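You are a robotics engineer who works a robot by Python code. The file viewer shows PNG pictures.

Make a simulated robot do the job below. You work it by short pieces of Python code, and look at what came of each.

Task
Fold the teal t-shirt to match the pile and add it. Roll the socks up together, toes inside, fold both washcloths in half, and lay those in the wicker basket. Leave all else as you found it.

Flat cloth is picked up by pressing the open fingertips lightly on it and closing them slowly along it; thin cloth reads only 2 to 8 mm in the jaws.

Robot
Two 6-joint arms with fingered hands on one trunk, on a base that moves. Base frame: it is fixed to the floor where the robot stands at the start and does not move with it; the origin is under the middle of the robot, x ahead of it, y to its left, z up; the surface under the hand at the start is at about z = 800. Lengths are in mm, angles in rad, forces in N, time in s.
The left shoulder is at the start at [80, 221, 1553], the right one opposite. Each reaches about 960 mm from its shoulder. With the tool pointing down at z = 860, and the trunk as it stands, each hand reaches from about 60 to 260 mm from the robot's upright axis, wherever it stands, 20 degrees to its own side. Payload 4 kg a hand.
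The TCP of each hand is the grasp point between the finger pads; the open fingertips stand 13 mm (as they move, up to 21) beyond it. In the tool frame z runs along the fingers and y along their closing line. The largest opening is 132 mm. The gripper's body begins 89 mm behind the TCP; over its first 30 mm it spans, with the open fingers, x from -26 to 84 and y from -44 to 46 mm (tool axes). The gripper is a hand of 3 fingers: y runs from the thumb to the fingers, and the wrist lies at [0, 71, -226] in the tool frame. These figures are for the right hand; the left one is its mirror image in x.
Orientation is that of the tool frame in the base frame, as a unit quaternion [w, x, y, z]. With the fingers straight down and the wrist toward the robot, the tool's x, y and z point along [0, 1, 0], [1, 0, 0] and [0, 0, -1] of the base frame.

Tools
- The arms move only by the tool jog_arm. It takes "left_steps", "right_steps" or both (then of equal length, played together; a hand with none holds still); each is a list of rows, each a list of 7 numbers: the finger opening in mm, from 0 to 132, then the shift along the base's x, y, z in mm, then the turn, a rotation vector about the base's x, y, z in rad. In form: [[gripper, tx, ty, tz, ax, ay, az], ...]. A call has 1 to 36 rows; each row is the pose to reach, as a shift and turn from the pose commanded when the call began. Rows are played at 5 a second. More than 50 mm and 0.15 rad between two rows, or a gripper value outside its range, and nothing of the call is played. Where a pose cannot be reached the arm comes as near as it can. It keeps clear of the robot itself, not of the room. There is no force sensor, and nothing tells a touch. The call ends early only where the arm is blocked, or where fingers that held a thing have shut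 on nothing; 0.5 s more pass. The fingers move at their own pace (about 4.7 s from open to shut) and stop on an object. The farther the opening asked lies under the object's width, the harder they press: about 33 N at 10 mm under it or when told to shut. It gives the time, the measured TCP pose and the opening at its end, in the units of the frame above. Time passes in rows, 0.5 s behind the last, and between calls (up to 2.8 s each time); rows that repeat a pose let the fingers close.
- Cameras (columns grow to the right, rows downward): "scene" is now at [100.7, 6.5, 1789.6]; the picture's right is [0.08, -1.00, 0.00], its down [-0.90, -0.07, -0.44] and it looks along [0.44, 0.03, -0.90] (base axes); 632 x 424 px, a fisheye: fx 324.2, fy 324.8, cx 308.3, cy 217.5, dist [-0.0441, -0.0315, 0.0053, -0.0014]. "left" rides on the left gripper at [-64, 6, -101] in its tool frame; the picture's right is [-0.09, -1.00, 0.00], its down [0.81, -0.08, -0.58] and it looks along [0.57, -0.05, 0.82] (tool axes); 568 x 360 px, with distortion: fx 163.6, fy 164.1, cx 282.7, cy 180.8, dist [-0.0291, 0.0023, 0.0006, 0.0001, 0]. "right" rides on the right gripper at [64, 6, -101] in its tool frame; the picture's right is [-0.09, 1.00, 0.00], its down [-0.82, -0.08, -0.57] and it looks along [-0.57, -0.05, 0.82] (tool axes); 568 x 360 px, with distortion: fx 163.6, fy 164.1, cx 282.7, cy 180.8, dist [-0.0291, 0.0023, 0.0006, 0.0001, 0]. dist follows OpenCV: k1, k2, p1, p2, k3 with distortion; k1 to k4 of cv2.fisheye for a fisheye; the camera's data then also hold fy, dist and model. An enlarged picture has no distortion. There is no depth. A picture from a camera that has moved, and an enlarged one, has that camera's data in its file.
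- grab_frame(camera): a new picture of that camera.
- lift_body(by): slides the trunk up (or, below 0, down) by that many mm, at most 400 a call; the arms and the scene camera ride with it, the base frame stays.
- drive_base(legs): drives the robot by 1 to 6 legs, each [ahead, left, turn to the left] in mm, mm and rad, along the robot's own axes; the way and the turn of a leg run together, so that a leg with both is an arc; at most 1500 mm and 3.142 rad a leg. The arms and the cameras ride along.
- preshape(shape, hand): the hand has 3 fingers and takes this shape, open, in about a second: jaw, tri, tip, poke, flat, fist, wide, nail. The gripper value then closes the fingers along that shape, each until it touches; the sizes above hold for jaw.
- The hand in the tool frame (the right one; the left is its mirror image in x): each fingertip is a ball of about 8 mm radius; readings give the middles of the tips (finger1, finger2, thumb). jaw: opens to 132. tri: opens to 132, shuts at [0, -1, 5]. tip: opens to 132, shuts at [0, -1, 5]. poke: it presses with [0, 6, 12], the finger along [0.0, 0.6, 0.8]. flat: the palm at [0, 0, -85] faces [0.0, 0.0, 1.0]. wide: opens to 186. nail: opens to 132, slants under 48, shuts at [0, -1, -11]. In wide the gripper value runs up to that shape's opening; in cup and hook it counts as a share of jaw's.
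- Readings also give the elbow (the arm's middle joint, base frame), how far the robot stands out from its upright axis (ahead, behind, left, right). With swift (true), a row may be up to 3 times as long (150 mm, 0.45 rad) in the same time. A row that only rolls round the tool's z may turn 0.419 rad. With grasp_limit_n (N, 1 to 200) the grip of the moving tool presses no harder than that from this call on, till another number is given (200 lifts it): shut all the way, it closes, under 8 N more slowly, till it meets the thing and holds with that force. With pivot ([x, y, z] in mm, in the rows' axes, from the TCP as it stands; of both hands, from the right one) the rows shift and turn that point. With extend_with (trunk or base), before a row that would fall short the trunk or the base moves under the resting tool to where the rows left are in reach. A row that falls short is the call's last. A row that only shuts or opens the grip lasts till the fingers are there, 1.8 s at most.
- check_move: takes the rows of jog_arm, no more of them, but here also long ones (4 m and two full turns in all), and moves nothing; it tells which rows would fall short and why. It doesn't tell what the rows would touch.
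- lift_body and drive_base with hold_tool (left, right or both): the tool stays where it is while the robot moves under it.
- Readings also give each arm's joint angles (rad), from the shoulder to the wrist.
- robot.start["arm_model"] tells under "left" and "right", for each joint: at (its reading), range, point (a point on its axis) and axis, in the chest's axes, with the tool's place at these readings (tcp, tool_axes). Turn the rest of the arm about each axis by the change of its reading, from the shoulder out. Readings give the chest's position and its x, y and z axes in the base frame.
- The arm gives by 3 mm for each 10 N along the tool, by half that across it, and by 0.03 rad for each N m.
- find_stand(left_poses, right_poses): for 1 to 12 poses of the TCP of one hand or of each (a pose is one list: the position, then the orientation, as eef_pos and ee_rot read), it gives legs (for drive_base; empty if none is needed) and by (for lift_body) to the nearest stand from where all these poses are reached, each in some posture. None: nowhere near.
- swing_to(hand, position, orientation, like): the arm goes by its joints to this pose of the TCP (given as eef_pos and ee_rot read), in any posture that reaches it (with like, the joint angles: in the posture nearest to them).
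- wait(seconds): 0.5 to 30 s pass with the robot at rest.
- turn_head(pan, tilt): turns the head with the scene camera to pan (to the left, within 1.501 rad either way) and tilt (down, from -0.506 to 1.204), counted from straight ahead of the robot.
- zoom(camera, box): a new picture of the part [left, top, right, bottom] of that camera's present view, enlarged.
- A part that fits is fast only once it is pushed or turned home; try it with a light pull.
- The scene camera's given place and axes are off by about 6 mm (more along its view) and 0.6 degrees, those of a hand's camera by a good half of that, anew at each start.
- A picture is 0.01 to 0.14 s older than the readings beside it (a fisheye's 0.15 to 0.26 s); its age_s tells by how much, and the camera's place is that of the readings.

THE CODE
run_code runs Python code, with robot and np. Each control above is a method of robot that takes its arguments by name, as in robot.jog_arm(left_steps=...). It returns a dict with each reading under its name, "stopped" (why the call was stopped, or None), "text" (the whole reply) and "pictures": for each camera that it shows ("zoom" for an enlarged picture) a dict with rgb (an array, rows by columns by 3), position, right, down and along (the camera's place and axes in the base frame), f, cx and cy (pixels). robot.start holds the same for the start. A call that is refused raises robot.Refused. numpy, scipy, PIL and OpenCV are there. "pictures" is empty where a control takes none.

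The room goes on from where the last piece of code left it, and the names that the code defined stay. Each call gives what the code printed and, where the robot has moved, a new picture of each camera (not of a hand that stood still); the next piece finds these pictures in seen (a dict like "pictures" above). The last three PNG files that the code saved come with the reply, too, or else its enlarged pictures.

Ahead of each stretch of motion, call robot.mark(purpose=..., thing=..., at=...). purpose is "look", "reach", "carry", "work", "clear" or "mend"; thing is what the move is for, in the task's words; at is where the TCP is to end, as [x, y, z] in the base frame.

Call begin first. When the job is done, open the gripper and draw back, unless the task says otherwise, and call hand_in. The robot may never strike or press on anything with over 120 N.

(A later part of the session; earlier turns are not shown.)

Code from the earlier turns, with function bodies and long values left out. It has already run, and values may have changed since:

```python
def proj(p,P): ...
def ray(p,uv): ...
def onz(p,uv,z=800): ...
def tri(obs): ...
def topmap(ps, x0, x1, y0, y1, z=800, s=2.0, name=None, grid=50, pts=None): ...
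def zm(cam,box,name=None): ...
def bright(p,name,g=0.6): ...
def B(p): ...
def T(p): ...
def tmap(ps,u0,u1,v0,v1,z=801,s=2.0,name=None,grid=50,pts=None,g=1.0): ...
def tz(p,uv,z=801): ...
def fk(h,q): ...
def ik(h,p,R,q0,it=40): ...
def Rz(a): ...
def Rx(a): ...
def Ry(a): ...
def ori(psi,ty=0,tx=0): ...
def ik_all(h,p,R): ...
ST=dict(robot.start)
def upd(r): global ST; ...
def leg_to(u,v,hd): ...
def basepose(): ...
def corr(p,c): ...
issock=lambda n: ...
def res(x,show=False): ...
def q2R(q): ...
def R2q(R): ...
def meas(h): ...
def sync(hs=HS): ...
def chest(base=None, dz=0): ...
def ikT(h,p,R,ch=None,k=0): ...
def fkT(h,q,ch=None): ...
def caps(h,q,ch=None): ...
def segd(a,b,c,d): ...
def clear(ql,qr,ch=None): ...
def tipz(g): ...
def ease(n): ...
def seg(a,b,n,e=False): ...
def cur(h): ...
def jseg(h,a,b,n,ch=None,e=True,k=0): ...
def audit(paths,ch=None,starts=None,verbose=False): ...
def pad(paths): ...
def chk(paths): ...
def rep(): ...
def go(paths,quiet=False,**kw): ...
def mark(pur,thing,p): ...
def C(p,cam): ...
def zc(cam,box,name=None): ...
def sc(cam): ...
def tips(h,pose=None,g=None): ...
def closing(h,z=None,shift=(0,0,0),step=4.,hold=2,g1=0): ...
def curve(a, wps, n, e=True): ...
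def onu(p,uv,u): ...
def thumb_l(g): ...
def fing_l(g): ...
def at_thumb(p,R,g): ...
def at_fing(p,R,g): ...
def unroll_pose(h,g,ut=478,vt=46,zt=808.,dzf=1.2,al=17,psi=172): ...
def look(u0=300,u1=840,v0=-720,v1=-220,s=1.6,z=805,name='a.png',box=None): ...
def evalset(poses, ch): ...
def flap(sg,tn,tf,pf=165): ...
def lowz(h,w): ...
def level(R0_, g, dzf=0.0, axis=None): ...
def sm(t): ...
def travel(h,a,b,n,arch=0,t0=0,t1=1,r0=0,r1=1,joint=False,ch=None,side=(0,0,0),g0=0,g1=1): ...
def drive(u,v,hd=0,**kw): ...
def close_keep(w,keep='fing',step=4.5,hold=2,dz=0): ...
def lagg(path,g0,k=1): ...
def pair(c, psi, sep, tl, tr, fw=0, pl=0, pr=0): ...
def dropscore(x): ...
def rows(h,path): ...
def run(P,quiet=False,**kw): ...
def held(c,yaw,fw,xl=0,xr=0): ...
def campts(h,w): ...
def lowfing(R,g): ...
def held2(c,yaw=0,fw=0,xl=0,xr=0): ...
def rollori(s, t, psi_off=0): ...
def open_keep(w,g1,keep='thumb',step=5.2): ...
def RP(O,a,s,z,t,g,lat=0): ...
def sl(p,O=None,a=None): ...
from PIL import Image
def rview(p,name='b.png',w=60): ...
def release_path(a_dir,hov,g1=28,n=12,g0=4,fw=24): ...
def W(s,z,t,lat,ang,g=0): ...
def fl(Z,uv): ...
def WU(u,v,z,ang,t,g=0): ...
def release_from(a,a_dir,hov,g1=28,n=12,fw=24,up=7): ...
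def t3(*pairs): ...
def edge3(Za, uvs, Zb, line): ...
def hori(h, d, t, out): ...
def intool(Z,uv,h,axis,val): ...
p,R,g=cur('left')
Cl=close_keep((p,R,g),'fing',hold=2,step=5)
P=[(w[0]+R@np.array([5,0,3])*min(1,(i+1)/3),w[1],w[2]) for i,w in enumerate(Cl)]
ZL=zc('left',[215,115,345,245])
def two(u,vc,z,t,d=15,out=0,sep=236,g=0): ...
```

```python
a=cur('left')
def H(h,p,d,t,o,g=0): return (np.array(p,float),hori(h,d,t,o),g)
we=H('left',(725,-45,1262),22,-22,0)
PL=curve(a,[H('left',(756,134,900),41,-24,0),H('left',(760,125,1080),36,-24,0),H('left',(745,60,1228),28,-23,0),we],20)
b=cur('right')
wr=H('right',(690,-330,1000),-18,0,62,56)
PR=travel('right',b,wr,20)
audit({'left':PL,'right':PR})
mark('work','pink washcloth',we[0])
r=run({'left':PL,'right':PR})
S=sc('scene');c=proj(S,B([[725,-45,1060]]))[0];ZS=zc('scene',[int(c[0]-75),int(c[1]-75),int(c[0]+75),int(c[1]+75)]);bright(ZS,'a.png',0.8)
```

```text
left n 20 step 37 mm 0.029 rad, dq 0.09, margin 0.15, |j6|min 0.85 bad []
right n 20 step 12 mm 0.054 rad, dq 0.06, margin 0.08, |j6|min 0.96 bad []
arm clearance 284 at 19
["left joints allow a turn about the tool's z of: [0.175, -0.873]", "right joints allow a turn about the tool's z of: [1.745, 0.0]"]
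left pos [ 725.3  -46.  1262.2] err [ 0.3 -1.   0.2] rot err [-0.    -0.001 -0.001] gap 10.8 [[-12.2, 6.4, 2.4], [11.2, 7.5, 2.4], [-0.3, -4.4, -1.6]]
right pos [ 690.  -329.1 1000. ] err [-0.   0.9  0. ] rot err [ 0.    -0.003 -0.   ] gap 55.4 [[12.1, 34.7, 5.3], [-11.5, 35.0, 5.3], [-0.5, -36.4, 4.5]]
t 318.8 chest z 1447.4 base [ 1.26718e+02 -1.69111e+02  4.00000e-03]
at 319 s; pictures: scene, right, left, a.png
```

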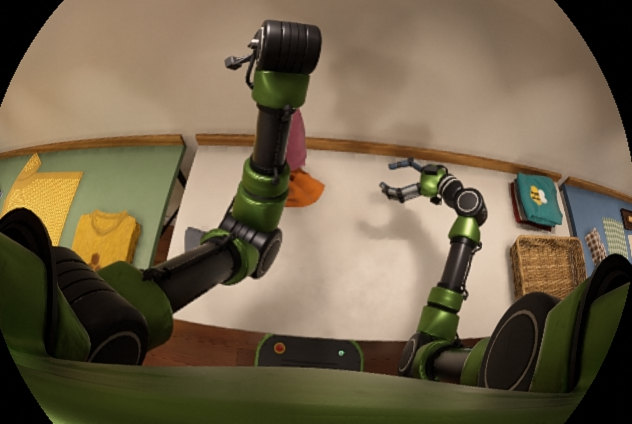

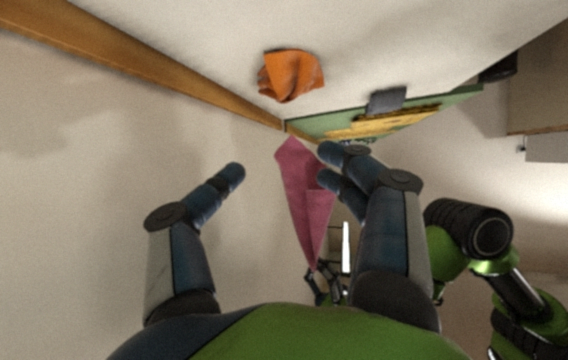

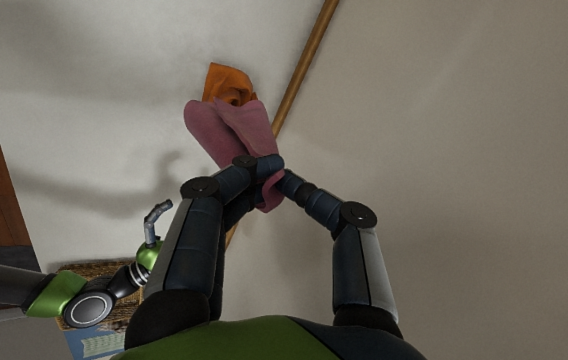

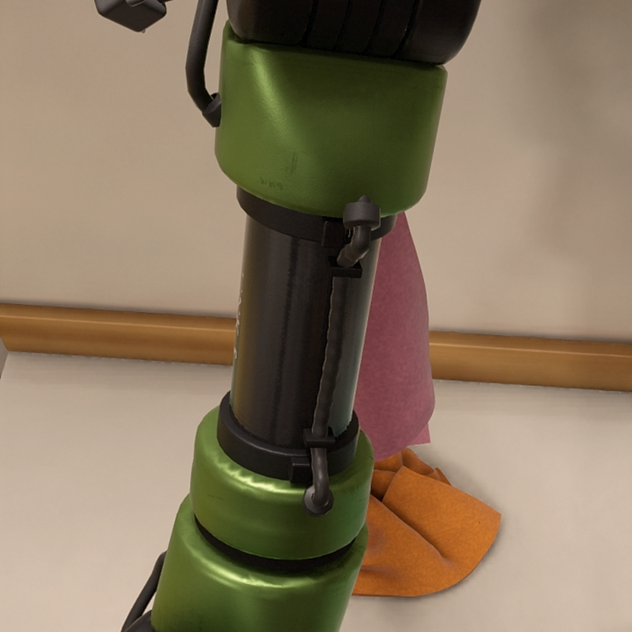

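```python
mark('carry','pink washcloth',cur('left')[0]+[-27,-371,0])
r=drive(100,-540,0);rep()
def rz(p,w,name,h=None,cam='right',flip=True):
    Rr=sc(cam);c=proj(Rr,B([p]))[0];h=h or w
    Z=zc(cam,[int(max(0,c[0]-w)),int(max(0,c[1]-h)),int(min(567,c[0]+w)),int(min(359,c[1]+h))])
    im=(255*(Z['rgb']/255.)**0.7).astype(np.uint8)
    if flip: im=im[::-1,::-1]
    Image.fromarray(im).resize((im.shape[1]*2,im.shape[0]*2),Image.LANCZOS).save(name);return Z
pl=cur('left')[0]
ZR=rz(pl+[0,0,-215],75,'a.png',h=75)
ZL=zc('left',[170,70,320,220]);bright(ZL,'b.png',0.6)
print(ZR['rgb'].shape)
```

```text
None base [ 1.00172e+02 -5.33285e+02 -1.40000e-02]
left pos [ 697.8 -423.9 1262.4] err [0. 0. 0.] rot err [0. 0. 0.] gap 10.8 [[-12.2, 6.4, 2.4], [11.2, 7.5, 2.4], [-0.3, -4.4, -1.6]]
right pos [ 657.3 -706.2 1000.1] err [0. 0. 0.] rot err [0. 0. 0.] gap 55.4 [[12.1, 34.7, 5.3], [-11.5, 35.0, 5.3], [-0.5, -36.4, 4.5]]
t 321.8 chest z 1447.4 base [ 1.00172e+02 -5.33285e+02 -1.40000e-02]
(357, 568, 3)
at 322 s; pictures: scene, right, left, a.png, b.png
```

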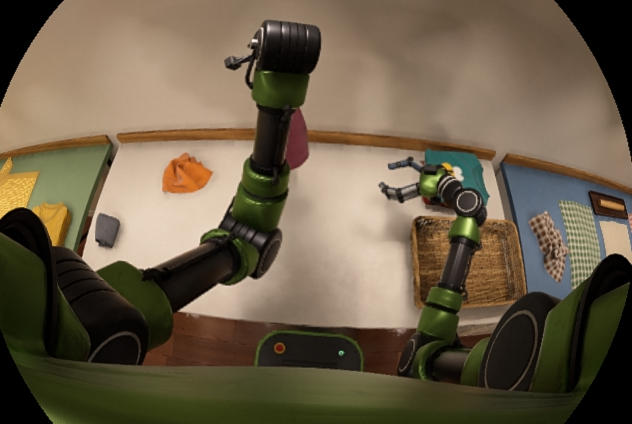

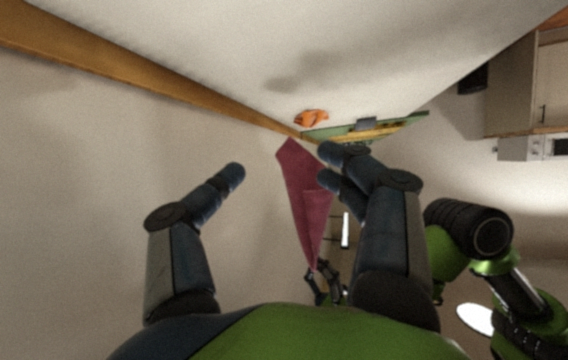

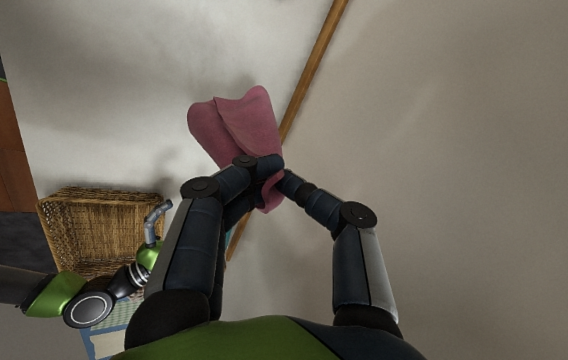

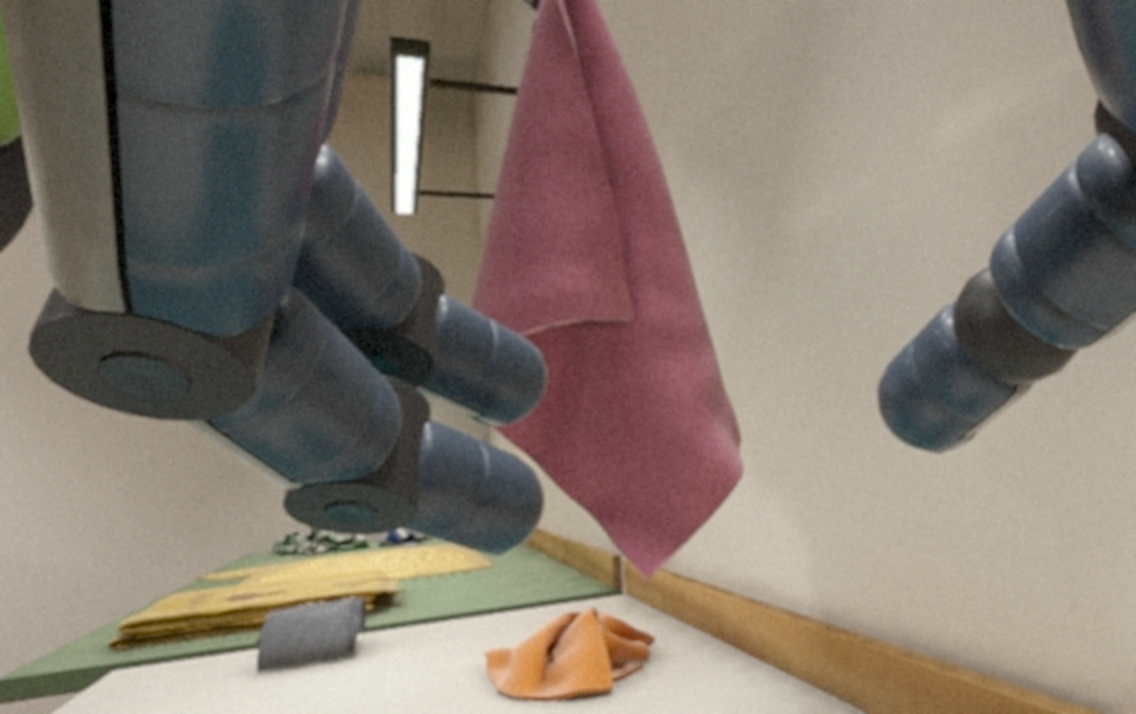

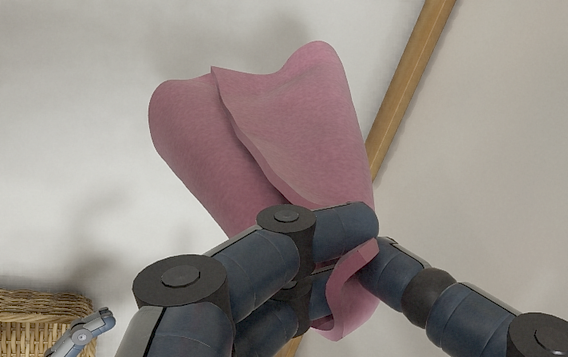

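```python
S=sc('scene');c=proj(S,B([pl+[0,0,-215]]))[0];ZS=zc('scene',[int(c[0]-55),int(c[1]-55),int(c[0]+55),int(c[1]+55)]);bright(ZS,'a.png',0.8)
def hor2(h,d,t,out): return Ry(t)@Rx(-out if h=='left' else out)@ori(180+d)
ch=chest()
for nm,(u,z,t) in {'hang':(600,1110,-25),'hang-40':(600,1110,-40),'hang-10':(600,1110,-10),'lay':(770,920,-20),'lay0':(770,920,0),'top':(700,940,-30),'rel':(600,828,-50)}.items():
    o=[]
    for d in (130,150,180,200):
        s=ikT('left',(u,-415,z),hor2('left',d,t,0),ch);o.append(None if s is None else (round(s[1].min(),2),int(s[1].argmin()),round(s[0][5],2),round(s[0][6],2)))
    print(nm,o)
t3(fl(ZR,(316.5,160)),(ZL,(255,160)))
t3(fl(ZR,(324,288)),(ZL,(255,160)))
```

```text
hang [(np.float64(-0.51), 4, np.float64(-2.52), np.float64(-1.03)), (np.float64(-0.66), 4, np.float64(-2.66), np.float64(-0.58)), (np.float64(-0.69), 4, np.float64(-2.7), np.float64(0.38)), (np.float64(-0.58), 4, np.float64(-2.58), np.float64(0.91))]
hang-40 [(np.float64(-0.31), 4, np.float64(-2.31), np.float64(-0.8)), (np.float64(-0.43), 4, np.float64(-2.44), np.float64(-0.41)), (np.float64(-0.46), 4, np.float64(-2.47), np.float64(0.29)), (np.float64(-0.36), 4, np.float64(-2.36), np.float64(0.72))]
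hang-10 [(np.float64(-0.66), 4, np.float64(-2.66), np.float64(-1.27)), (np.float64(-0.82), 4, np.float64(-2.83), np.float64(-0.77)), (np.float64(-0.85), 4, np.float64(-2.86), np.float64(0.57)), (np.float64(-0.71), 4, np.float64(-2.72), np.float64(1.17))]
lay [(np.float64(0.09), 4, np.float64(-1.91), np.float64(-0.62)), (np.float64(0.01), 4, np.float64(-1.99), np.float64(-0.3)), (np.float64(-0.0), 4, np.float64(-2.01), np.float64(0.19)), (np.float64(0.05), 4, np.float64(-1.95), np.float64(0.51))]
lay0 [(np.float64(0.16), 4, np.float64(-1.84), np.float64(-0.63)), None, None, None]
top [(np.float64(0.05), 4, np.float64(-1.96), np.float64(-0.59)), (np.float64(-0.04), 4, np.float64(-2.05), np.float64(-0.27)), (np.float64(-0.05), 4, np.float64(-2.06), np.float64(0.22)), (np.float64(0.02), 4, np.float64(-1.99), np.float64(0.54))]
rel [(np.float64(0.54), 4, np.float64(-1.46), np.float64(-0.08)), (np.float64(0.55), 4, np.float64(-1.46), np.float64(0.09)), (np.float64(0.62), 4, np.float64(-1.38), np.float64(0.33)), (np.float64(0.72), 4, np.float64(-1.29), np.float64(0.47))]
[ 710.9 -470.8 1051.5] [8.3 8.3]
[ 718.8 -498.   941.7] [9.5 9.5]
at 325 s; pictures: a.png
```

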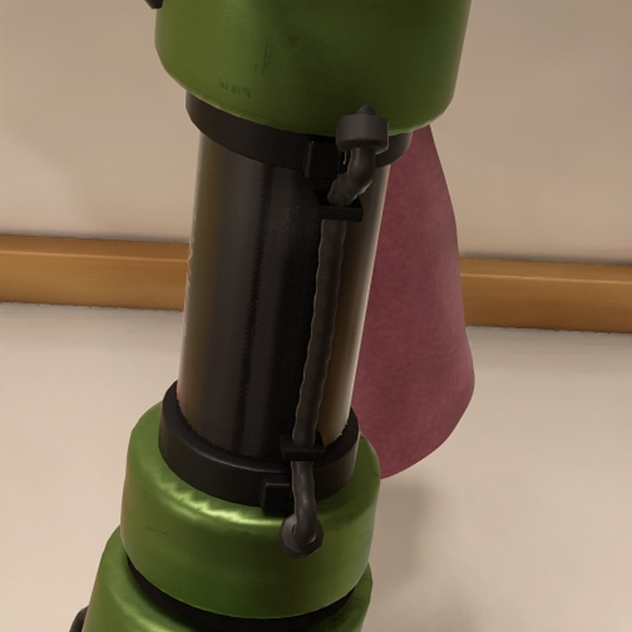

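```python
def pp(c,phi,s,z,t,sep=240,tl=0,tr=0,ol=0,orr=0,g=0):
    # c centre (u,v); s shift along phi; t wrist lean toward phi; left thumb faces phi, right thumb faces phi-180
    n=np.array([np.cos(np.radians(phi)),np.sin(np.radians(phi)),0]);e=np.array([-n[1],n[0],0])
    p=np.array([c[0],c[1],z],float)+n*s
    Rl=Rz(phi)@Ry(t)@Rx(ol)@ori(180-tl);Rr_=Rz(phi)@Ry(t)@Rx(-orr)@ori(tr)
    return {'left':(p-e*sep/2,Rl,g),'right':(p+e*sep/2,Rr_,g)}
for phi in (90,110,130,150):
  for sg in (1,-1):
    best=[]
    for bu in (0,50,100):
      for bv in (-640,-540,-440):
        for dz in (0,100):
          for cu in (520,600):
            ch=chest((bu,bv,0),dz);c=(cu,-540);tl=max(0,min(25,phi-100))
            ps=[pp(c,phi,sg*60,1100,0,tl=tl,orr=10),pp(c,phi,-sg*100,930,-sg*10,tl=tl,orr=10),pp(c,phi,0,930,sg*20,tl=tl,orr=10),pp(c,phi,sg*70,828,sg*50,tl=tl,orr=10)]
            e=evalset(ps,ch)
            if e:best.append((round(min(e[0],e[1]/150),2),round(e[0],2),int(e[1]),bu,bv,dz,cu))
    best.sort(reverse=True);print(phi,sg,[tuple(float(x) for x in b) for b in best[:3]])
```

```text
90 1 []
90 -1 []
110 1 [(-0.49, -0.49, -40.0, 100.0, -540.0, 0.0, 520.0)]
110 -1 []
130 1 [(-0.34, -0.34, -24.0, 50.0, -640.0, 0.0, 520.0), (-0.38, -0.38, -18.0, 100.0, -640.0, 0.0, 520.0), (-0.5, -0.5, 35.0, 100.0, -540.0, 0.0, 520.0)]
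130 -1 []
150 1 [(-0.42, -0.42, 56.0, 100.0, -640.0, 100.0, 520.0), (-0.55, -0.55, 53.0, 50.0, -640.0, 0.0, 520.0), (-0.58, -0.58, 50.0, 100.0, -640.0, 0.0, 520.0)]
150 -1 []
at 325 s; pictures: none, as the robot has not moved
```

```python
def ev1(d,ch):
    o=[];q={}
    for h in d:
        s=ikT(h,d[h][0],d[h][1],ch)
        o.append(None if s is None else (round(float(s[1].min()),2),int(s[1].argmin())))
        if s is not None:q[h]=s[0]
    return o+[int(clear(q['left'],q['right'],ch)) if len(q)==2 else None]
for phi,sg,bu,bv,dz,cu in [(90,1,100,-540,0,520),(90,-1,100,-540,0,520),(110,1,100,-540,0,520),(130,1,50,-640,0,520),(60,1,100,-540,0,520),(60,-1,100,-540,0,520)]:
    ch=chest((bu,bv,0),dz);c=(cu,-540);tl=max(0,min(25,phi-100))
    ps=[pp(c,phi,sg*60,1100,0,tl=tl,orr=10),pp(c,phi,-sg*100,930,-sg*10,tl=tl,orr=10),pp(c,phi,0,930,sg*20,tl=tl,orr=10),pp(c,phi,sg*70,828,sg*50,tl=tl,orr=10)]
    print(phi,sg,[ev1(p,ch) for p in ps])
ch=chest()
print('left positive winding')
for d in (-40,-55,-70,-85,-100):
    print(d,[ev1({'left':(np.array(p_),hor2('left',d,t,o),0)},ch)[0] for p_,t,o in [((698,-424,1262),-22,0),((720,-424,1230),-22,0),((698,-424,1230),-35,0),((698,-424,1230),-22,20)]])
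```

```text
90 1 [[(-0.33, 4), (-0.68, 4), -44], [(-0.03, 4), (-0.08, 4), -28], [(0.04, 4), (-0.49, 4), -112], [(0.53, 4), None, None]]
90 -1 [[(-0.37, 4), (-0.59, 4), -6], [(0.03, 4), (-0.46, 4), -105], [(-0.11, 4), (-0.09, 4), -52], [None, (0.6, 2), None]]
110 1 [[(-0.43, 4), (-0.49, 4), 5], [(-0.05, 4), (0.23, 4), 26], [(0.01, 4), (-0.21, 4), -40], [(0.63, 4), (-0.32, 4), 5]]
130 1 [[(-0.34, 4), (-0.24, 4), 24], [(0.02, 4), (0.35, 4), 29], [(0.12, 4), (0.14, 4), -24], [(0.81, 4), (-0.04, 4), 0]]
60 1 [[(-0.07, 4), (-0.89, 4), -67], [(0.07, 4), (-0.44, 4), -101], [(0.21, 4), (-0.7, 4), -86], [(0.65, 4), None, None]]
60 -1 [[(-0.18, 4), (-0.95, 4), -91], [(0.28, 4), (-0.49, 4), -96], [(0.15, 4), (-0.28, 4), -80], [None, (0.58, 2), None]]
left positive winding
-40 [(0.25, 4), (0.32, 5), (0.24, 2), (0.24, 5)]
-55 [(0.17, 4), (0.28, 4), (0.27, 2), (0.4, 4)]
-70 [(0.07, 4), (0.16, 4), (0.3, 2), (0.3, 4)]
-85 [(-0.05, 4), (0.04, 4), (0.16, 4), (0.17, 4)]
-100 [(-0.18, 4), (-0.1, 4), (-0.0, 4), (0.02, 4)]
at 325 s; pictures: none, as the robot has not moved
```

```python
from PIL import ImageDraw
def rayat(Z,uv,axis,vals):
    o=T(Z['position']);d=T(ray(Z,uv)[0]);return np.array([o+(x-o[axis])/d[axis]*d for x in vals])
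def draw(Z,pts,name,g=0.7,k=1,lab=None,flip=False):
    im=Image.fromarray((255*(Z['rgb']/255.)**g).astype(np.uint8));im=im.resize((im.width*k,im.height*k),Image.LANCZOS)
    c=(proj(Z,B(np.array(pts)))+.5)*k
    if flip: im=im.rotate(180);c=np.array([im.width,im.height])-c
    d=ImageDraw.Draw(im)
    for i,q in enumerate(c):
        d.ellipse([q[0]-3,q[1]-3,q[0]+3,q[1]+3],outline=(0,255,0));d.text((q[0]+5,q[1]-5),str(lab[i] if lab is not None else i),fill=(255,255,0))
    im.save(name)
vs=[-530,-510,-490,-470,-450,-430]
Pc=rayat(*fl(ZR,(316.5,160)),1,vs);print(Pc.round(),np.linalg.norm(Pc-pl,axis=1).round())
Pb=rayat(*fl(ZR,(324,288)),1,[-470,-450,-430,-410,-390]);print(Pb.round(),np.linalg.norm(Pb-pl,axis=1).round())
Pe=rayat(*fl(ZR,(264,166)),1,vs);print(Pe.round(),np.linalg.norm(Pe-pl,axis=1).round())
draw(ZS,np.r_[Pc,Pe],'a.png',lab=vs+vs)
ZL=zc('left',[180,100,340,260])
draw(ZL,np.r_[Pc,Pe],'b.png',lab=vs+vs,k=2)
```

```text
[[ 701. -530. 1043.]
 [ 707. -510. 1047.]
 [ 713. -490. 1051.]
 [ 719. -470. 1055.]
 [ 726. -450. 1059.]
 [ 732. -430. 1062.]] [243. 232. 222. 214. 207. 203.]
[[ 718. -470.  935.]
 [ 724. -450.  932.]
 [ 730. -430.  929.]
 [ 736. -410.  926.]
 [ 742. -390.  922.]] [331. 333. 335. 339. 344.]
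[[ 659. -530. 1039.]
 [ 663. -510. 1043.]
 [ 666. -490. 1046.]
 [ 669. -470. 1050.]
 [ 673. -450. 1053.]
 [ 676. -430. 1057.]] [250. 238. 228. 219. 212. 207.]
at 327 s; pictures: a.png, b.png
```

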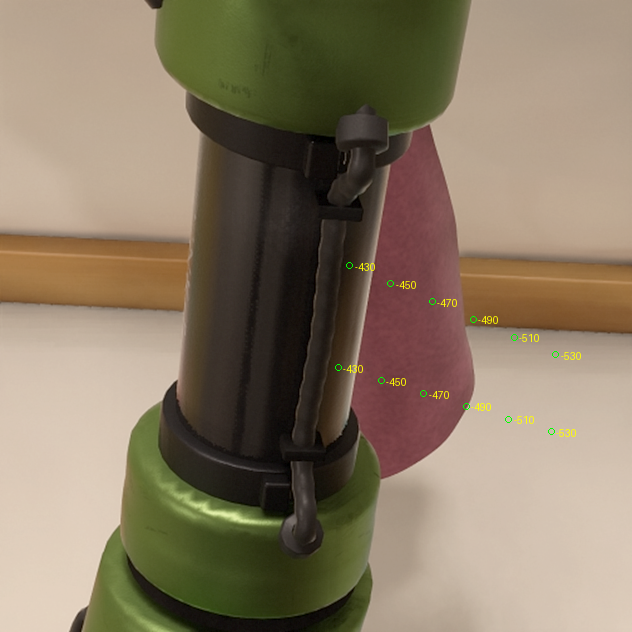

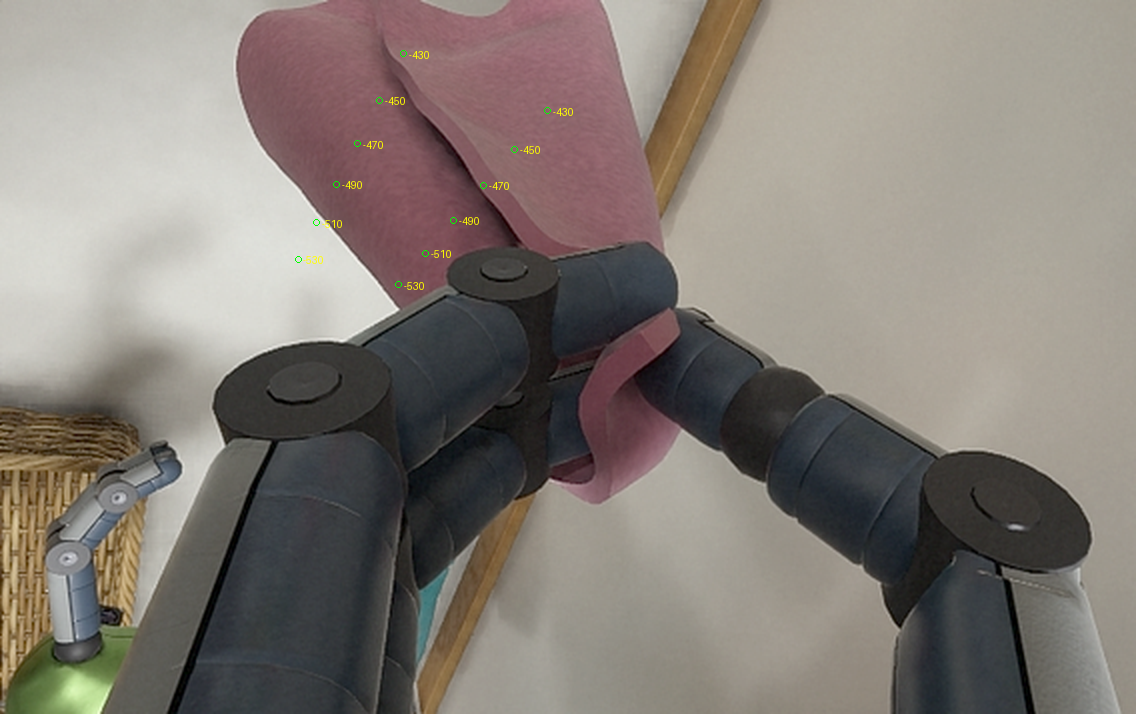

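```python
ch=chest()
print('left')
for p_ in [(640,-470,1230),(660,-500,1230),(680,-540,1230),(640,-540,1200),(620,-500,1200)]:
    print(p_,[(d,ev1({'left':(np.array(p_),hor2('left',d,-20,o),0)},ch)[0]) for d,o in [(0,0),(-10,0),(-20,0),(-10,15),(-20,15),(-30,15)]])
print('right')
for p_ in [(660,-530,1020),(640,-560,990),(680,-590,1020)]:
  for d in (20,35,50):
    o=[]
    for out in (75,90):
        for roll in (-25,-12,12,25):
            s=ikT('right',p_,hori('right',d,0,out)@Rz(roll),ch)
            o.append(None if s is None else (round(float(s[1].min()),2),round(float(s[0][6]),1)))
    print(p_,d,o)
R_=hori('right',35,0,90)@Rz(12);print(R_.round(2))
```

```text
left
(640, -470, 1230) [(0, (0.04, 5)), (-10, (-0.1, 5)), (-20, (-0.05, 5)), (-10, (0.03, 5)), (-20, (-0.12, 5)), (-30, (-0.02, 5))]
(660, -500, 1230) [(0, (0.08, 5)), (-10, (-0.06, 5)), (-20, (-0.08, 5)), (-10, (0.05, 5)), (-20, (-0.1, 5)), (-30, (-0.03, 5))]
(680, -540, 1230) [(0, (0.13, 5)), (-10, (-0.01, 5)), (-20, (-0.12, 5)), (-10, (0.09, 5)), (-20, (-0.07, 5)), (-30, (-0.06, 5))]
(640, -540, 1200) [(0, (0.17, 5)), (-10, (0.02, 5)), (-20, (-0.13, 5)), (-10, (0.11, 5)), (-20, (-0.05, 5)), (-30, (-0.07, 5))]
(620, -500, 1200) [(0, (0.11, 5)), (-10, (-0.03, 5)), (-20, (-0.11, 5)), (-10, (0.07, 5)), (-20, (-0.09, 5)), (-30, (-0.03, 5))]
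right
(660, -530, 1020) 20 [(0.45, 2.6), (0.17, 2.8), (0.06, -2.9), (0.32, -2.7), (0.55, 2.4), (0.28, 2.7), (-0.04, -3.0), (0.22, -2.8)]
(660, -530, 1020) 35 [(0.45, 2.4), (0.31, 2.7), (-0.12, -3.1), (0.11, -2.9), None, (0.44, 2.6), (-0.07, 3.1), (0.03, -3.0)]
(660, -530, 1020) 50 [None, None, (0.08, 2.9), (-0.13, -3.1), None, None, None, None]
(640, -560, 990) 20 [(0.51, 2.5), (0.25, 2.8), (-0.03, -3.0), (0.23, -2.8), (0.55, 2.4), (0.35, 2.7), (-0.13, -3.1), (0.13, -2.9)]
(640, -560, 990) 35 [(0.39, 2.4), (0.37, 2.6), (-0.08, 3.1), (0.04, -3.0), None, (0.38, 2.5), (0.01, 3.0), (-0.05, -3.1)]
(640, -560, 990) 50 [None, None, (0.13, 2.9), (-0.1, 3.1), None, None, None, None]
(680, -590, 1020) 20 [(0.48, 2.5), (0.22, 2.8), (-0.02, -3.0), (0.23, -2.8), (0.51, 2.4), (0.31, 2.7), (-0.1, -3.1), (0.15, -2.9)]
(680, -590, 1020) 35 [(0.34, 2.4), (0.38, 2.6), (-0.07, 3.1), (0.02, -3.0), None, None, (0.06, 2.9), (-0.09, -3.1)]
(680, -590, 1020) 50 [None, None, (0.26, 2.7), (-0.01, 3.0), None, None, None, None]
[[-0.17 -0.8  -0.57]
 [-0.12 -0.56  0.82]
 [-0.98  0.21 -0.  ]]
at 327 s; pictures: none, as the robot has not moved
```

```python
a=cur('left')
for pe,d,t,side,arch in [((715,-430,1205),-80,-30,(40,0,0),-20),((715,-430,1205),-80,-30,(0,0,0),0),((700,-430,1200),-82,-32,(60,0,0),-30)]:
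    b=(np.array(pe,float),hor2('left',d,t,0),0)
    P=travel('left',a,b,26,joint=True,side=side,arch=arch)
    audit({'left':P})
    print([int(np.degrees(np.arccos(-w[1][2,2]))) for w in P])
    print(robot.check_move(left_steps=rows('left',P))['text'][:300])
```

```text
left n 26 step 6 mm 0.194 rad, dq 0.20, margin 0.22, |j6|min 1.44 bad []
arm clearance 286 at 14
[23, 26, 32, 38, 45, 52, 59, 66, 72, 77, 82, 85, 88, 89, 89, 88, 86, 82, 78, 72, 66, 60, 52, 45, 37, 30]
every row is in reach
left fingertips at the last pose, as now bent (base frame): [[814.0, -202.0, 1208.0], [795.0, -211.0, 1196.0], [807.0, -216.0, 1207.0]]
left n 26 step 3 mm 0.194 rad, dq 0.20, margin 0.22, |j6|min 1.53 bad []
arm clearance 292 at 0
[23, 26, 32, 38, 45, 52, 59, 66, 72, 77, 82, 85, 88, 89, 89, 88, 86, 82, 78, 72, 66, 60, 52, 45, 37, 30]
every row is in reach
left fingertips at the last pose, as now bent (base frame): [[814.0, -202.0, 1208.0], [795.0, -211.0, 1196.0], [807.0, -216.0, 1207.0]]
left n 26 step 9 mm 0.192 rad, dq 0.20, margin 0.22, |j6|min 1.39 bad []
arm clearance 278 at 15
[23, 26, 32, 38, 45, 52, 59, 65, 71, 77, 81, 85, 88, 89, 90, 89, 87, 83, 79, 74, 68, 61, 54, 47, 39, 32]
every row is in reach
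left fingertips at the last pose, as now bent (base frame): [[800.0, -207.0, 1204.0], [781.0, -214.0, 1191.0], [793.0, -221.0, 1202.0]]
at 327 s; pictures: scene
```

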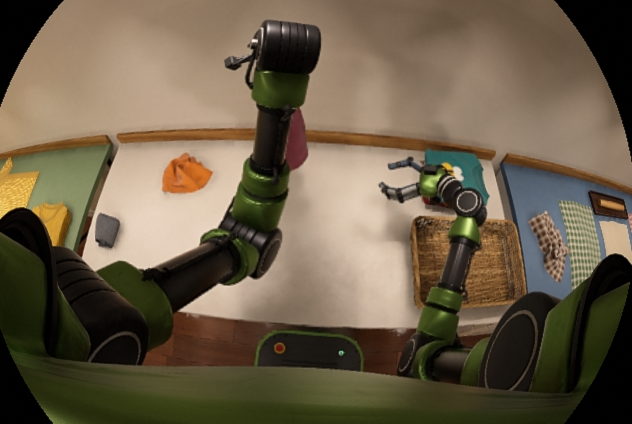

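```python
a=cur('left');n=28
def tmin(p,d,mg=0.08):
    for t in range(-15,-90,-2):
        s=ikT('left',p,hor2('left',d,t,0))
        if s is not None and s[1].min()>mg: return t
for uu in (720,780,830):
    print(uu,[tmin((uu,-420,1190),d) for d in (30,60,90,120,150,180,210,240,270,280)])
```

```text
720 [-15, -15, -39, -61, -71, -71, -65, -51, -25, -17]
780 [-15, -15, -33, -57, -67, -69, -63, -45, -17, -15]
830 [-15, -15, -25, -51, -63, -65, -59, -39, -15, -15]
at 327 s; pictures: none, as the robot has not moved
```

```python
a=cur('left')
b=(np.array([715,-430,1215.]),hor2('left',-80,-30,0),0)
PL=travel('left',a,b,28,joint=True)
wr=(np.array([700,-640,1005.]),hori('right',-8,0,85)@Rz(15),56)
PR=travel('right',cur('right'),wr,28)
audit({'left':PL,'right':PR})
mark('work','pink washcloth',b[0])
r=run({'left':PL,'right':PR},swift=True)
pl=cur('left')[0]
ZR=rz(pl+[0,0,-215],100,'a.png',h=100)
S=sc('scene');c=proj(S,B([pl+[0,0,-215]]))[0];ZS=zc('scene',[int(c[0]-55),int(c[1]-55),int(c[0]+55),int(c[1]+55)]);bright(ZS,'b.png',0.8)
```

```text
left n 28 step 2 mm 0.180 rad, dq 0.19, margin 0.20, |j6|min 1.54 bad []
right n 28 step 4 mm 0.017 rad, dq 0.02, margin 0.10, |j6|min 0.96 bad []
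arm clearance 255 at 26
["left joints allow a turn about the tool's z of: [0.349, -1.047]", "right joints allow a turn about the tool's z of: [1.92, 0.0]"]
left pos [ 715.3 -429.6 1214.1] err [ 0.3  0.4 -0.9] rot err [0.002 0.001 0.   ] gap 6.8 [[-12.1, 3.6, 1.7], [11.4, 5.0, 2.0], [0.2, -2.4, -1.0]]
right pos [ 700.4 -639.4 1005.2] err [0.4 0.6 0.2] rot err [-0.001  0.002 -0.   ] gap 55.4 [[12.1, 34.7, 5.3], [-11.5, 35.0, 5.3], [-0.5, -36.4, 4.5]]
t 333.7 chest z 1447.4 base [ 1.00172e+02 -5.33285e+02 -1.40000e-02]
at 334 s; pictures: scene, right, left, a.png, b.png
```

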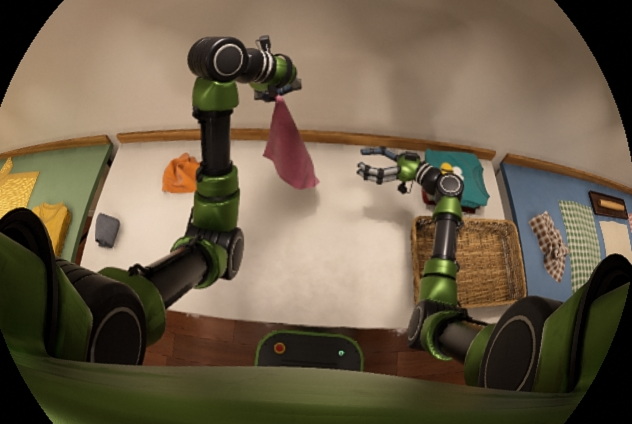

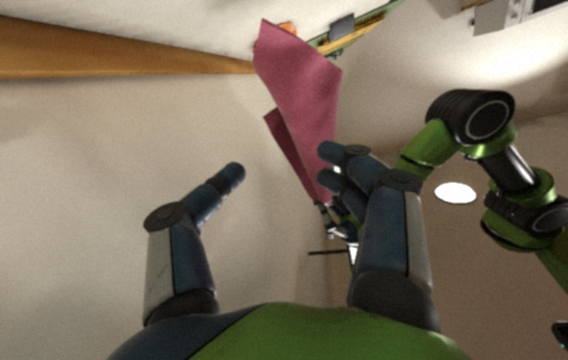

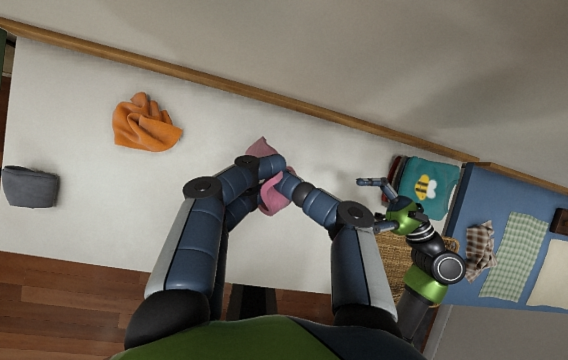

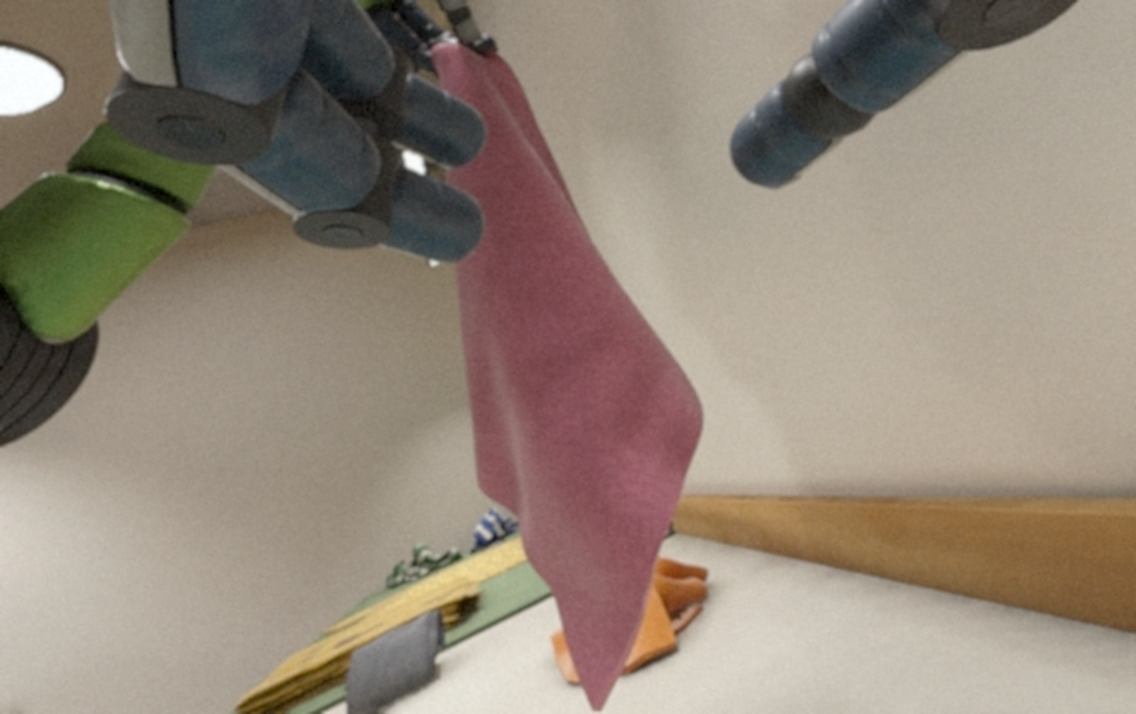

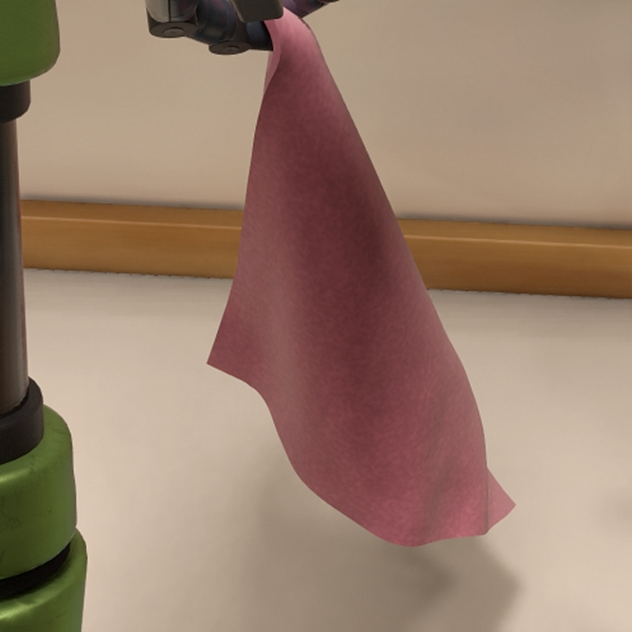

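```python
ZR=rz(pl+[0,0,-215],100,'a.png',h=100)
S=sc('scene');c=proj(S,B([pl+[0,0,-215]]))[0];ZS=zc('scene',[int(c[0]-55),int(c[1]-55),int(c[0]+55),int(c[1]+55)]);bright(ZS,'b.png',0.8)
ZL=zc('left',[200,110,340,240]);bright(ZL,'c.png',0.6)
```

```text
at 338 s; pictures: a.png, b.png, c.png
```

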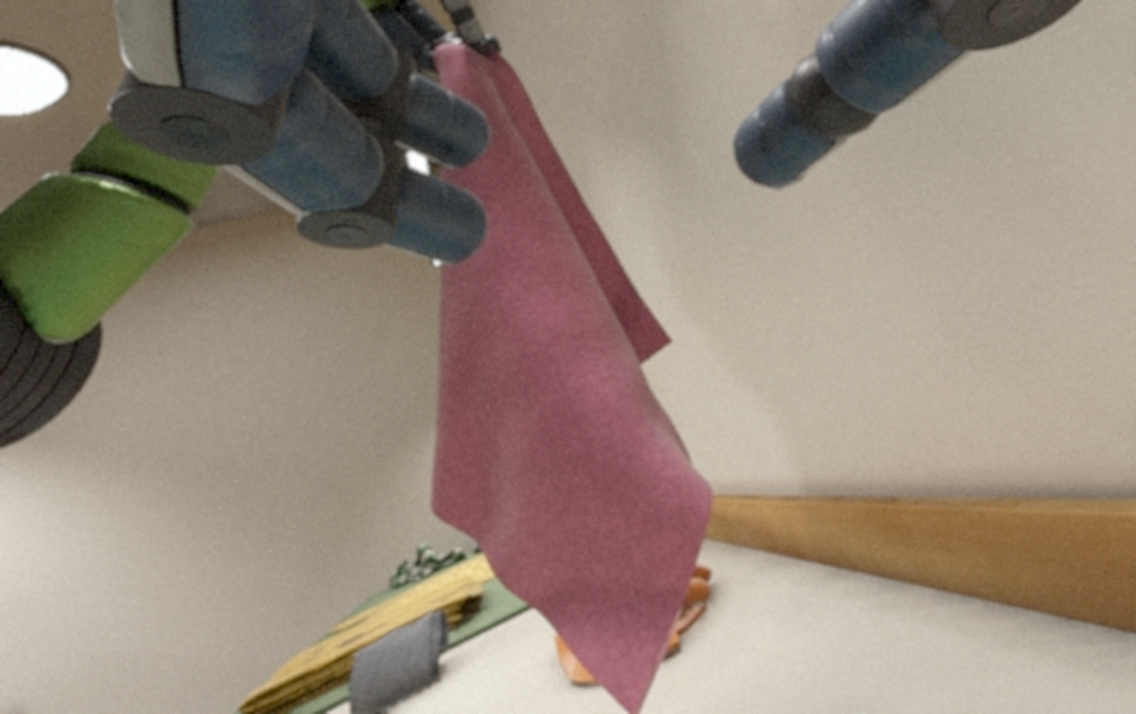

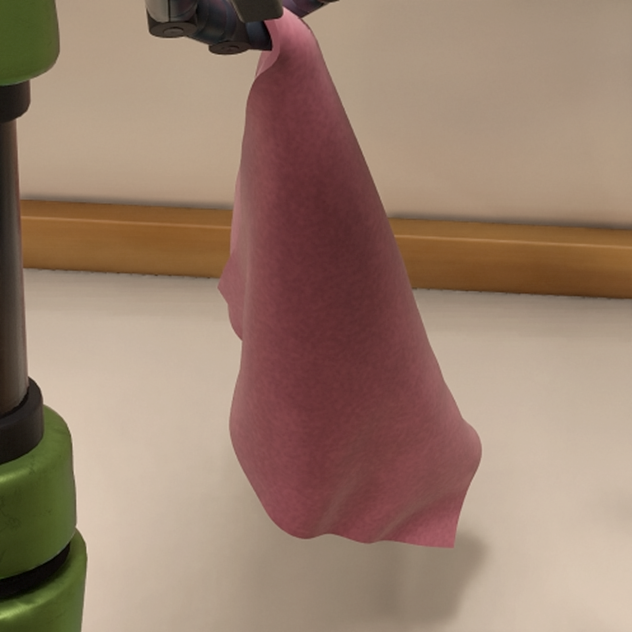

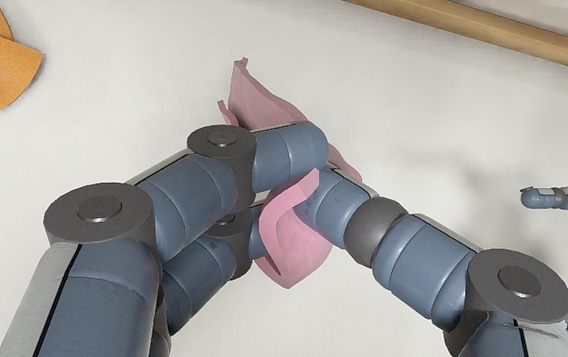

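```python
ZR2=rz(pl+[0,0,-215],100,'a.png',h=100)
S=sc('scene');ZS2=zc('scene',[int(c[0]-55),int(c[1]-55),int(c[0]+55),int(c[1]+55)]);bright(ZS2,'b.png',0.8)
ch=chest()
for d in (-90,-70,-50):
  print(d,[ev1({'left':(np.array([700,-430,1215.]),hor2('left',d,t,o),0)},ch)[0] for t,o in [(-30,30),(-30,50),(-30,70),(-30,85),(-10,70),(0,85)]])
```

```text
-90 [(0.24, 4), (0.27, 4), (0.19, 4), (0.09, 4), (0.31, 4), (0.39, 4)]
-70 [(0.45, 4), (0.48, 4), (0.42, 4), (0.32, 4), (0.52, 4), (0.61, 4)]
-50 [(0.43, 2), (0.63, 2), (0.63, 4), (0.55, 4), (0.5, 5), (0.43, 5)]
at 341 s; pictures: a.png, b.png
```

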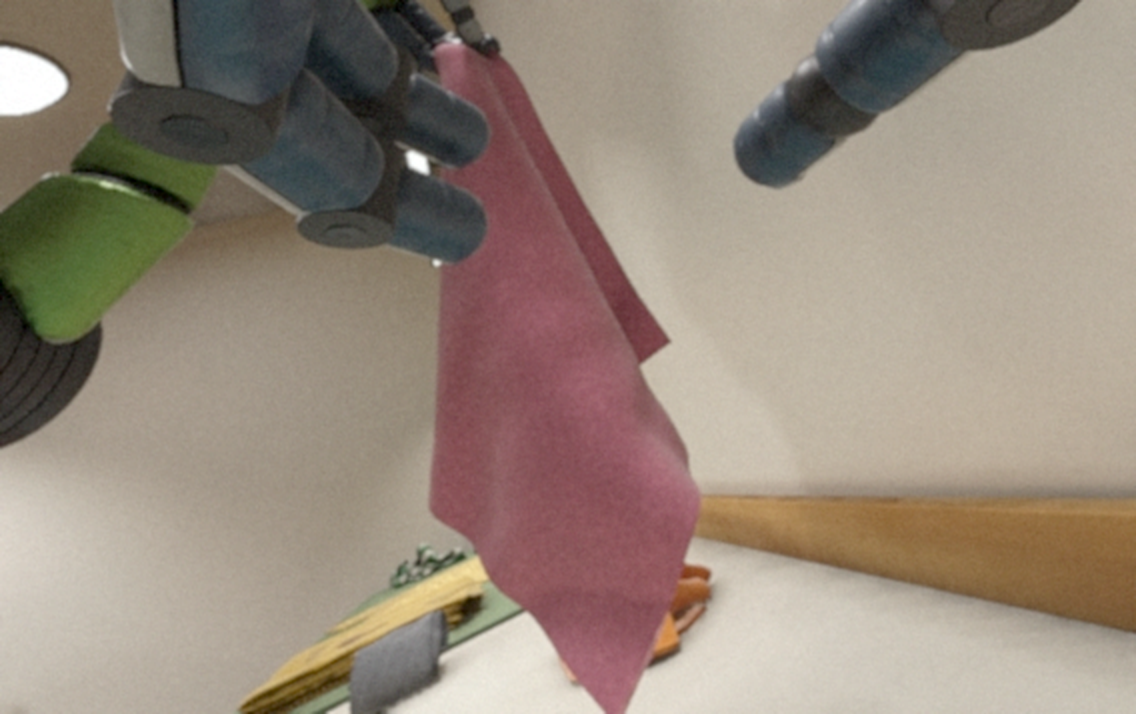

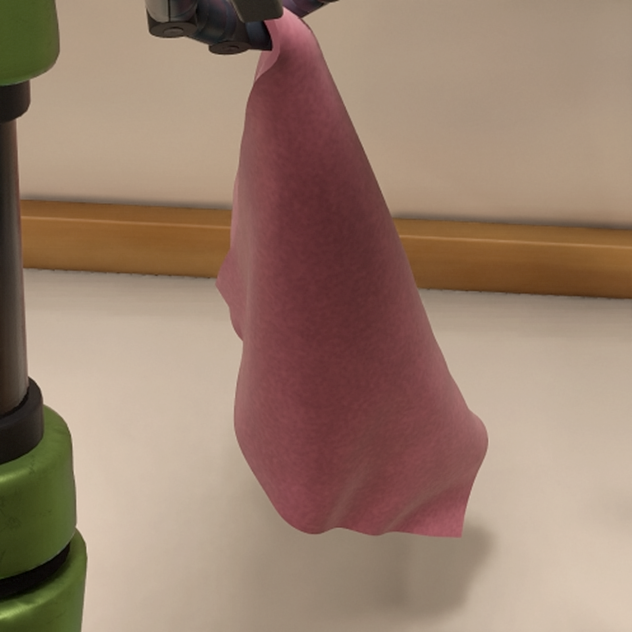

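```python
t3((ZS2,(216,286)),fl(ZR2,(334.5,170.5)))
t3((ZS2,(461,536)),fl(ZR2,(308,356)))
t3((ZS2,(216,286)),(ZL,(243,60)))
t3((ZS2,(216,286)),(ZL,(222,102)))
t3(fl(ZR2,(334.5,170.5)),(ZL,(243,60)))
cc=proj(S,B([pl+[0,0,-25]]))[0];Zt=zc('scene',[int(cc[0]-18),int(cc[1]-18),int(cc[0]+18),int(cc[1]+18)]);bright(Zt,'a.png',0.7)
Zl=zc('left',[235,120,305,180]);bright(Zl,'b.png',0.6)
print(T(Zl['position']))
```

```text
[ 776.5 -367.3  982. ] [13.8 13.8]
[ 681.2 -497.6  880.7] [1.9 1.9]
[ 788.9 -368.9  948.8] [12. 12.]
[ 749.3 -372.   995.4] [4.2 4.2]
[ 783.8 -383.6  988.5] [0.6 0.6]
[ 722.43137582 -411.03634666 1333.36042406]
at 341 s; pictures: a.png, b.png
```

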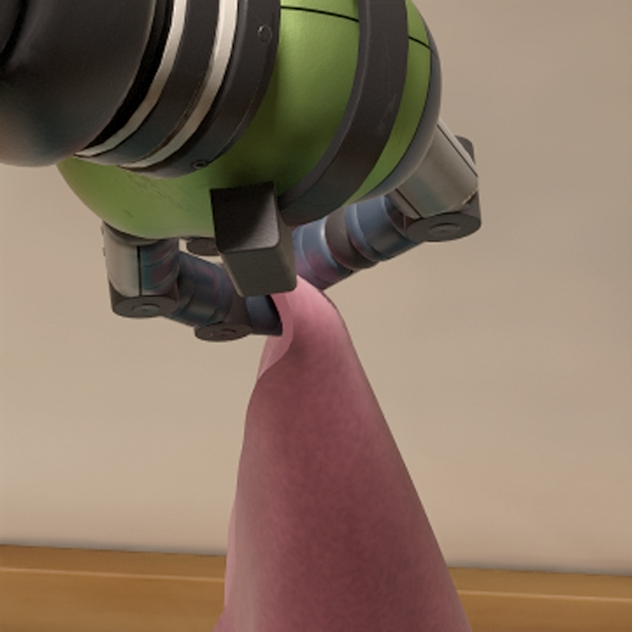

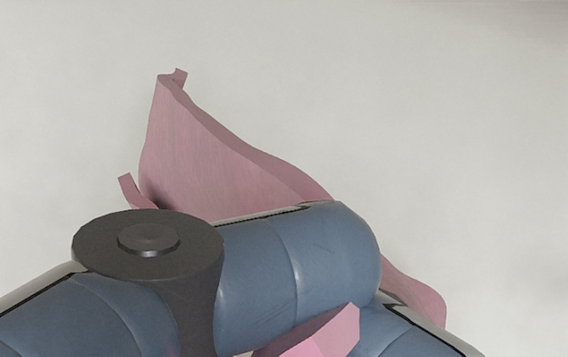

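```python
a=cur('left')
wps=[(np.array([722,-430,1212.]),hor2('left',245,-53,0),0),(np.array([730,-428,1208.]),hor2('left',205,-69,0),0),(np.array([735,-425,1205.]),hor2('left',160,-73,0),0)]
PL=curve(a,wps,22)
audit({'left':PL})
mark('mend','pink washcloth',wps[-1][0])
r=run({'left':PL})
pl=cur('left')[0]
```

```text
left n 22 step 2 mm 0.132 rad, dq 0.13, margin 0.05, |j6|min 1.81 bad []
arm clearance 228 at 21
["left joints allow a turn about the tool's z of: [2.793, -2.967]"]
left pos [ 735.  -424.6 1204.1] err [-0.   0.4 -0.9] rot err [-0.001  0.001  0.   ] gap 6.5 [[-12.1, 3.6, 1.7], [11.7, 6.5, 3.1], [0.2, -2.4, -1.0]]
right pos [ 700.7 -639.7 1005.2] err [0.7 0.3 0.2] rot err [ 0.002  0.002 -0.002] gap 55.4 [[12.1, 34.7, 5.3], [-11.5, 35.0, 5.3], [-0.5, -36.4, 4.5]]
t 345.5 chest z 1447.4 base [ 1.00172e+02 -5.33285e+02 -1.40000e-02]
at 346 s; pictures: scene, left
```

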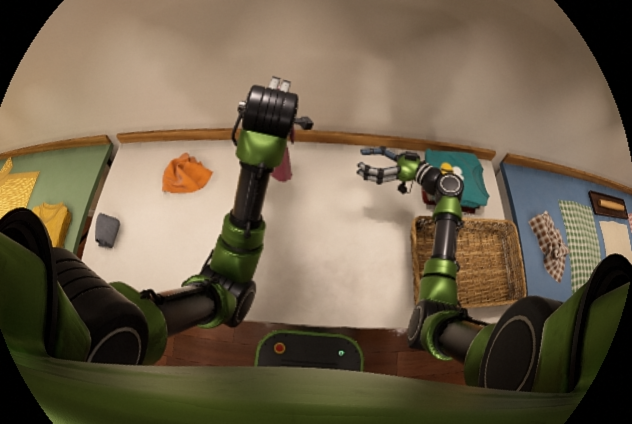

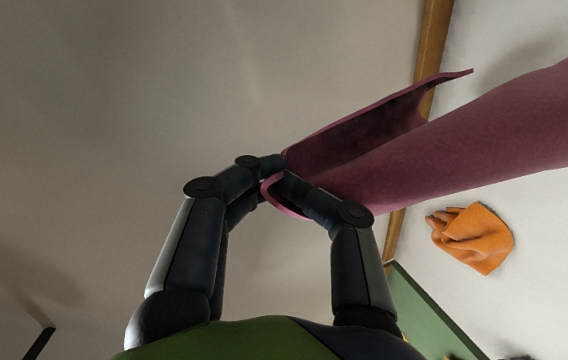

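```python
ZR=rz(pl+[0,0,-215],100,'a.png',h=100)
S=sc('scene');c=proj(S,B([pl+[0,0,-200]]))[0];ZS=zc('scene',[int(c[0]-58),int(c[1]-58),int(c[0]+58),int(c[1]+58)]);bright(ZS,'b.png',0.8)
```

```text
at 347 s; pictures: a.png, b.png
```

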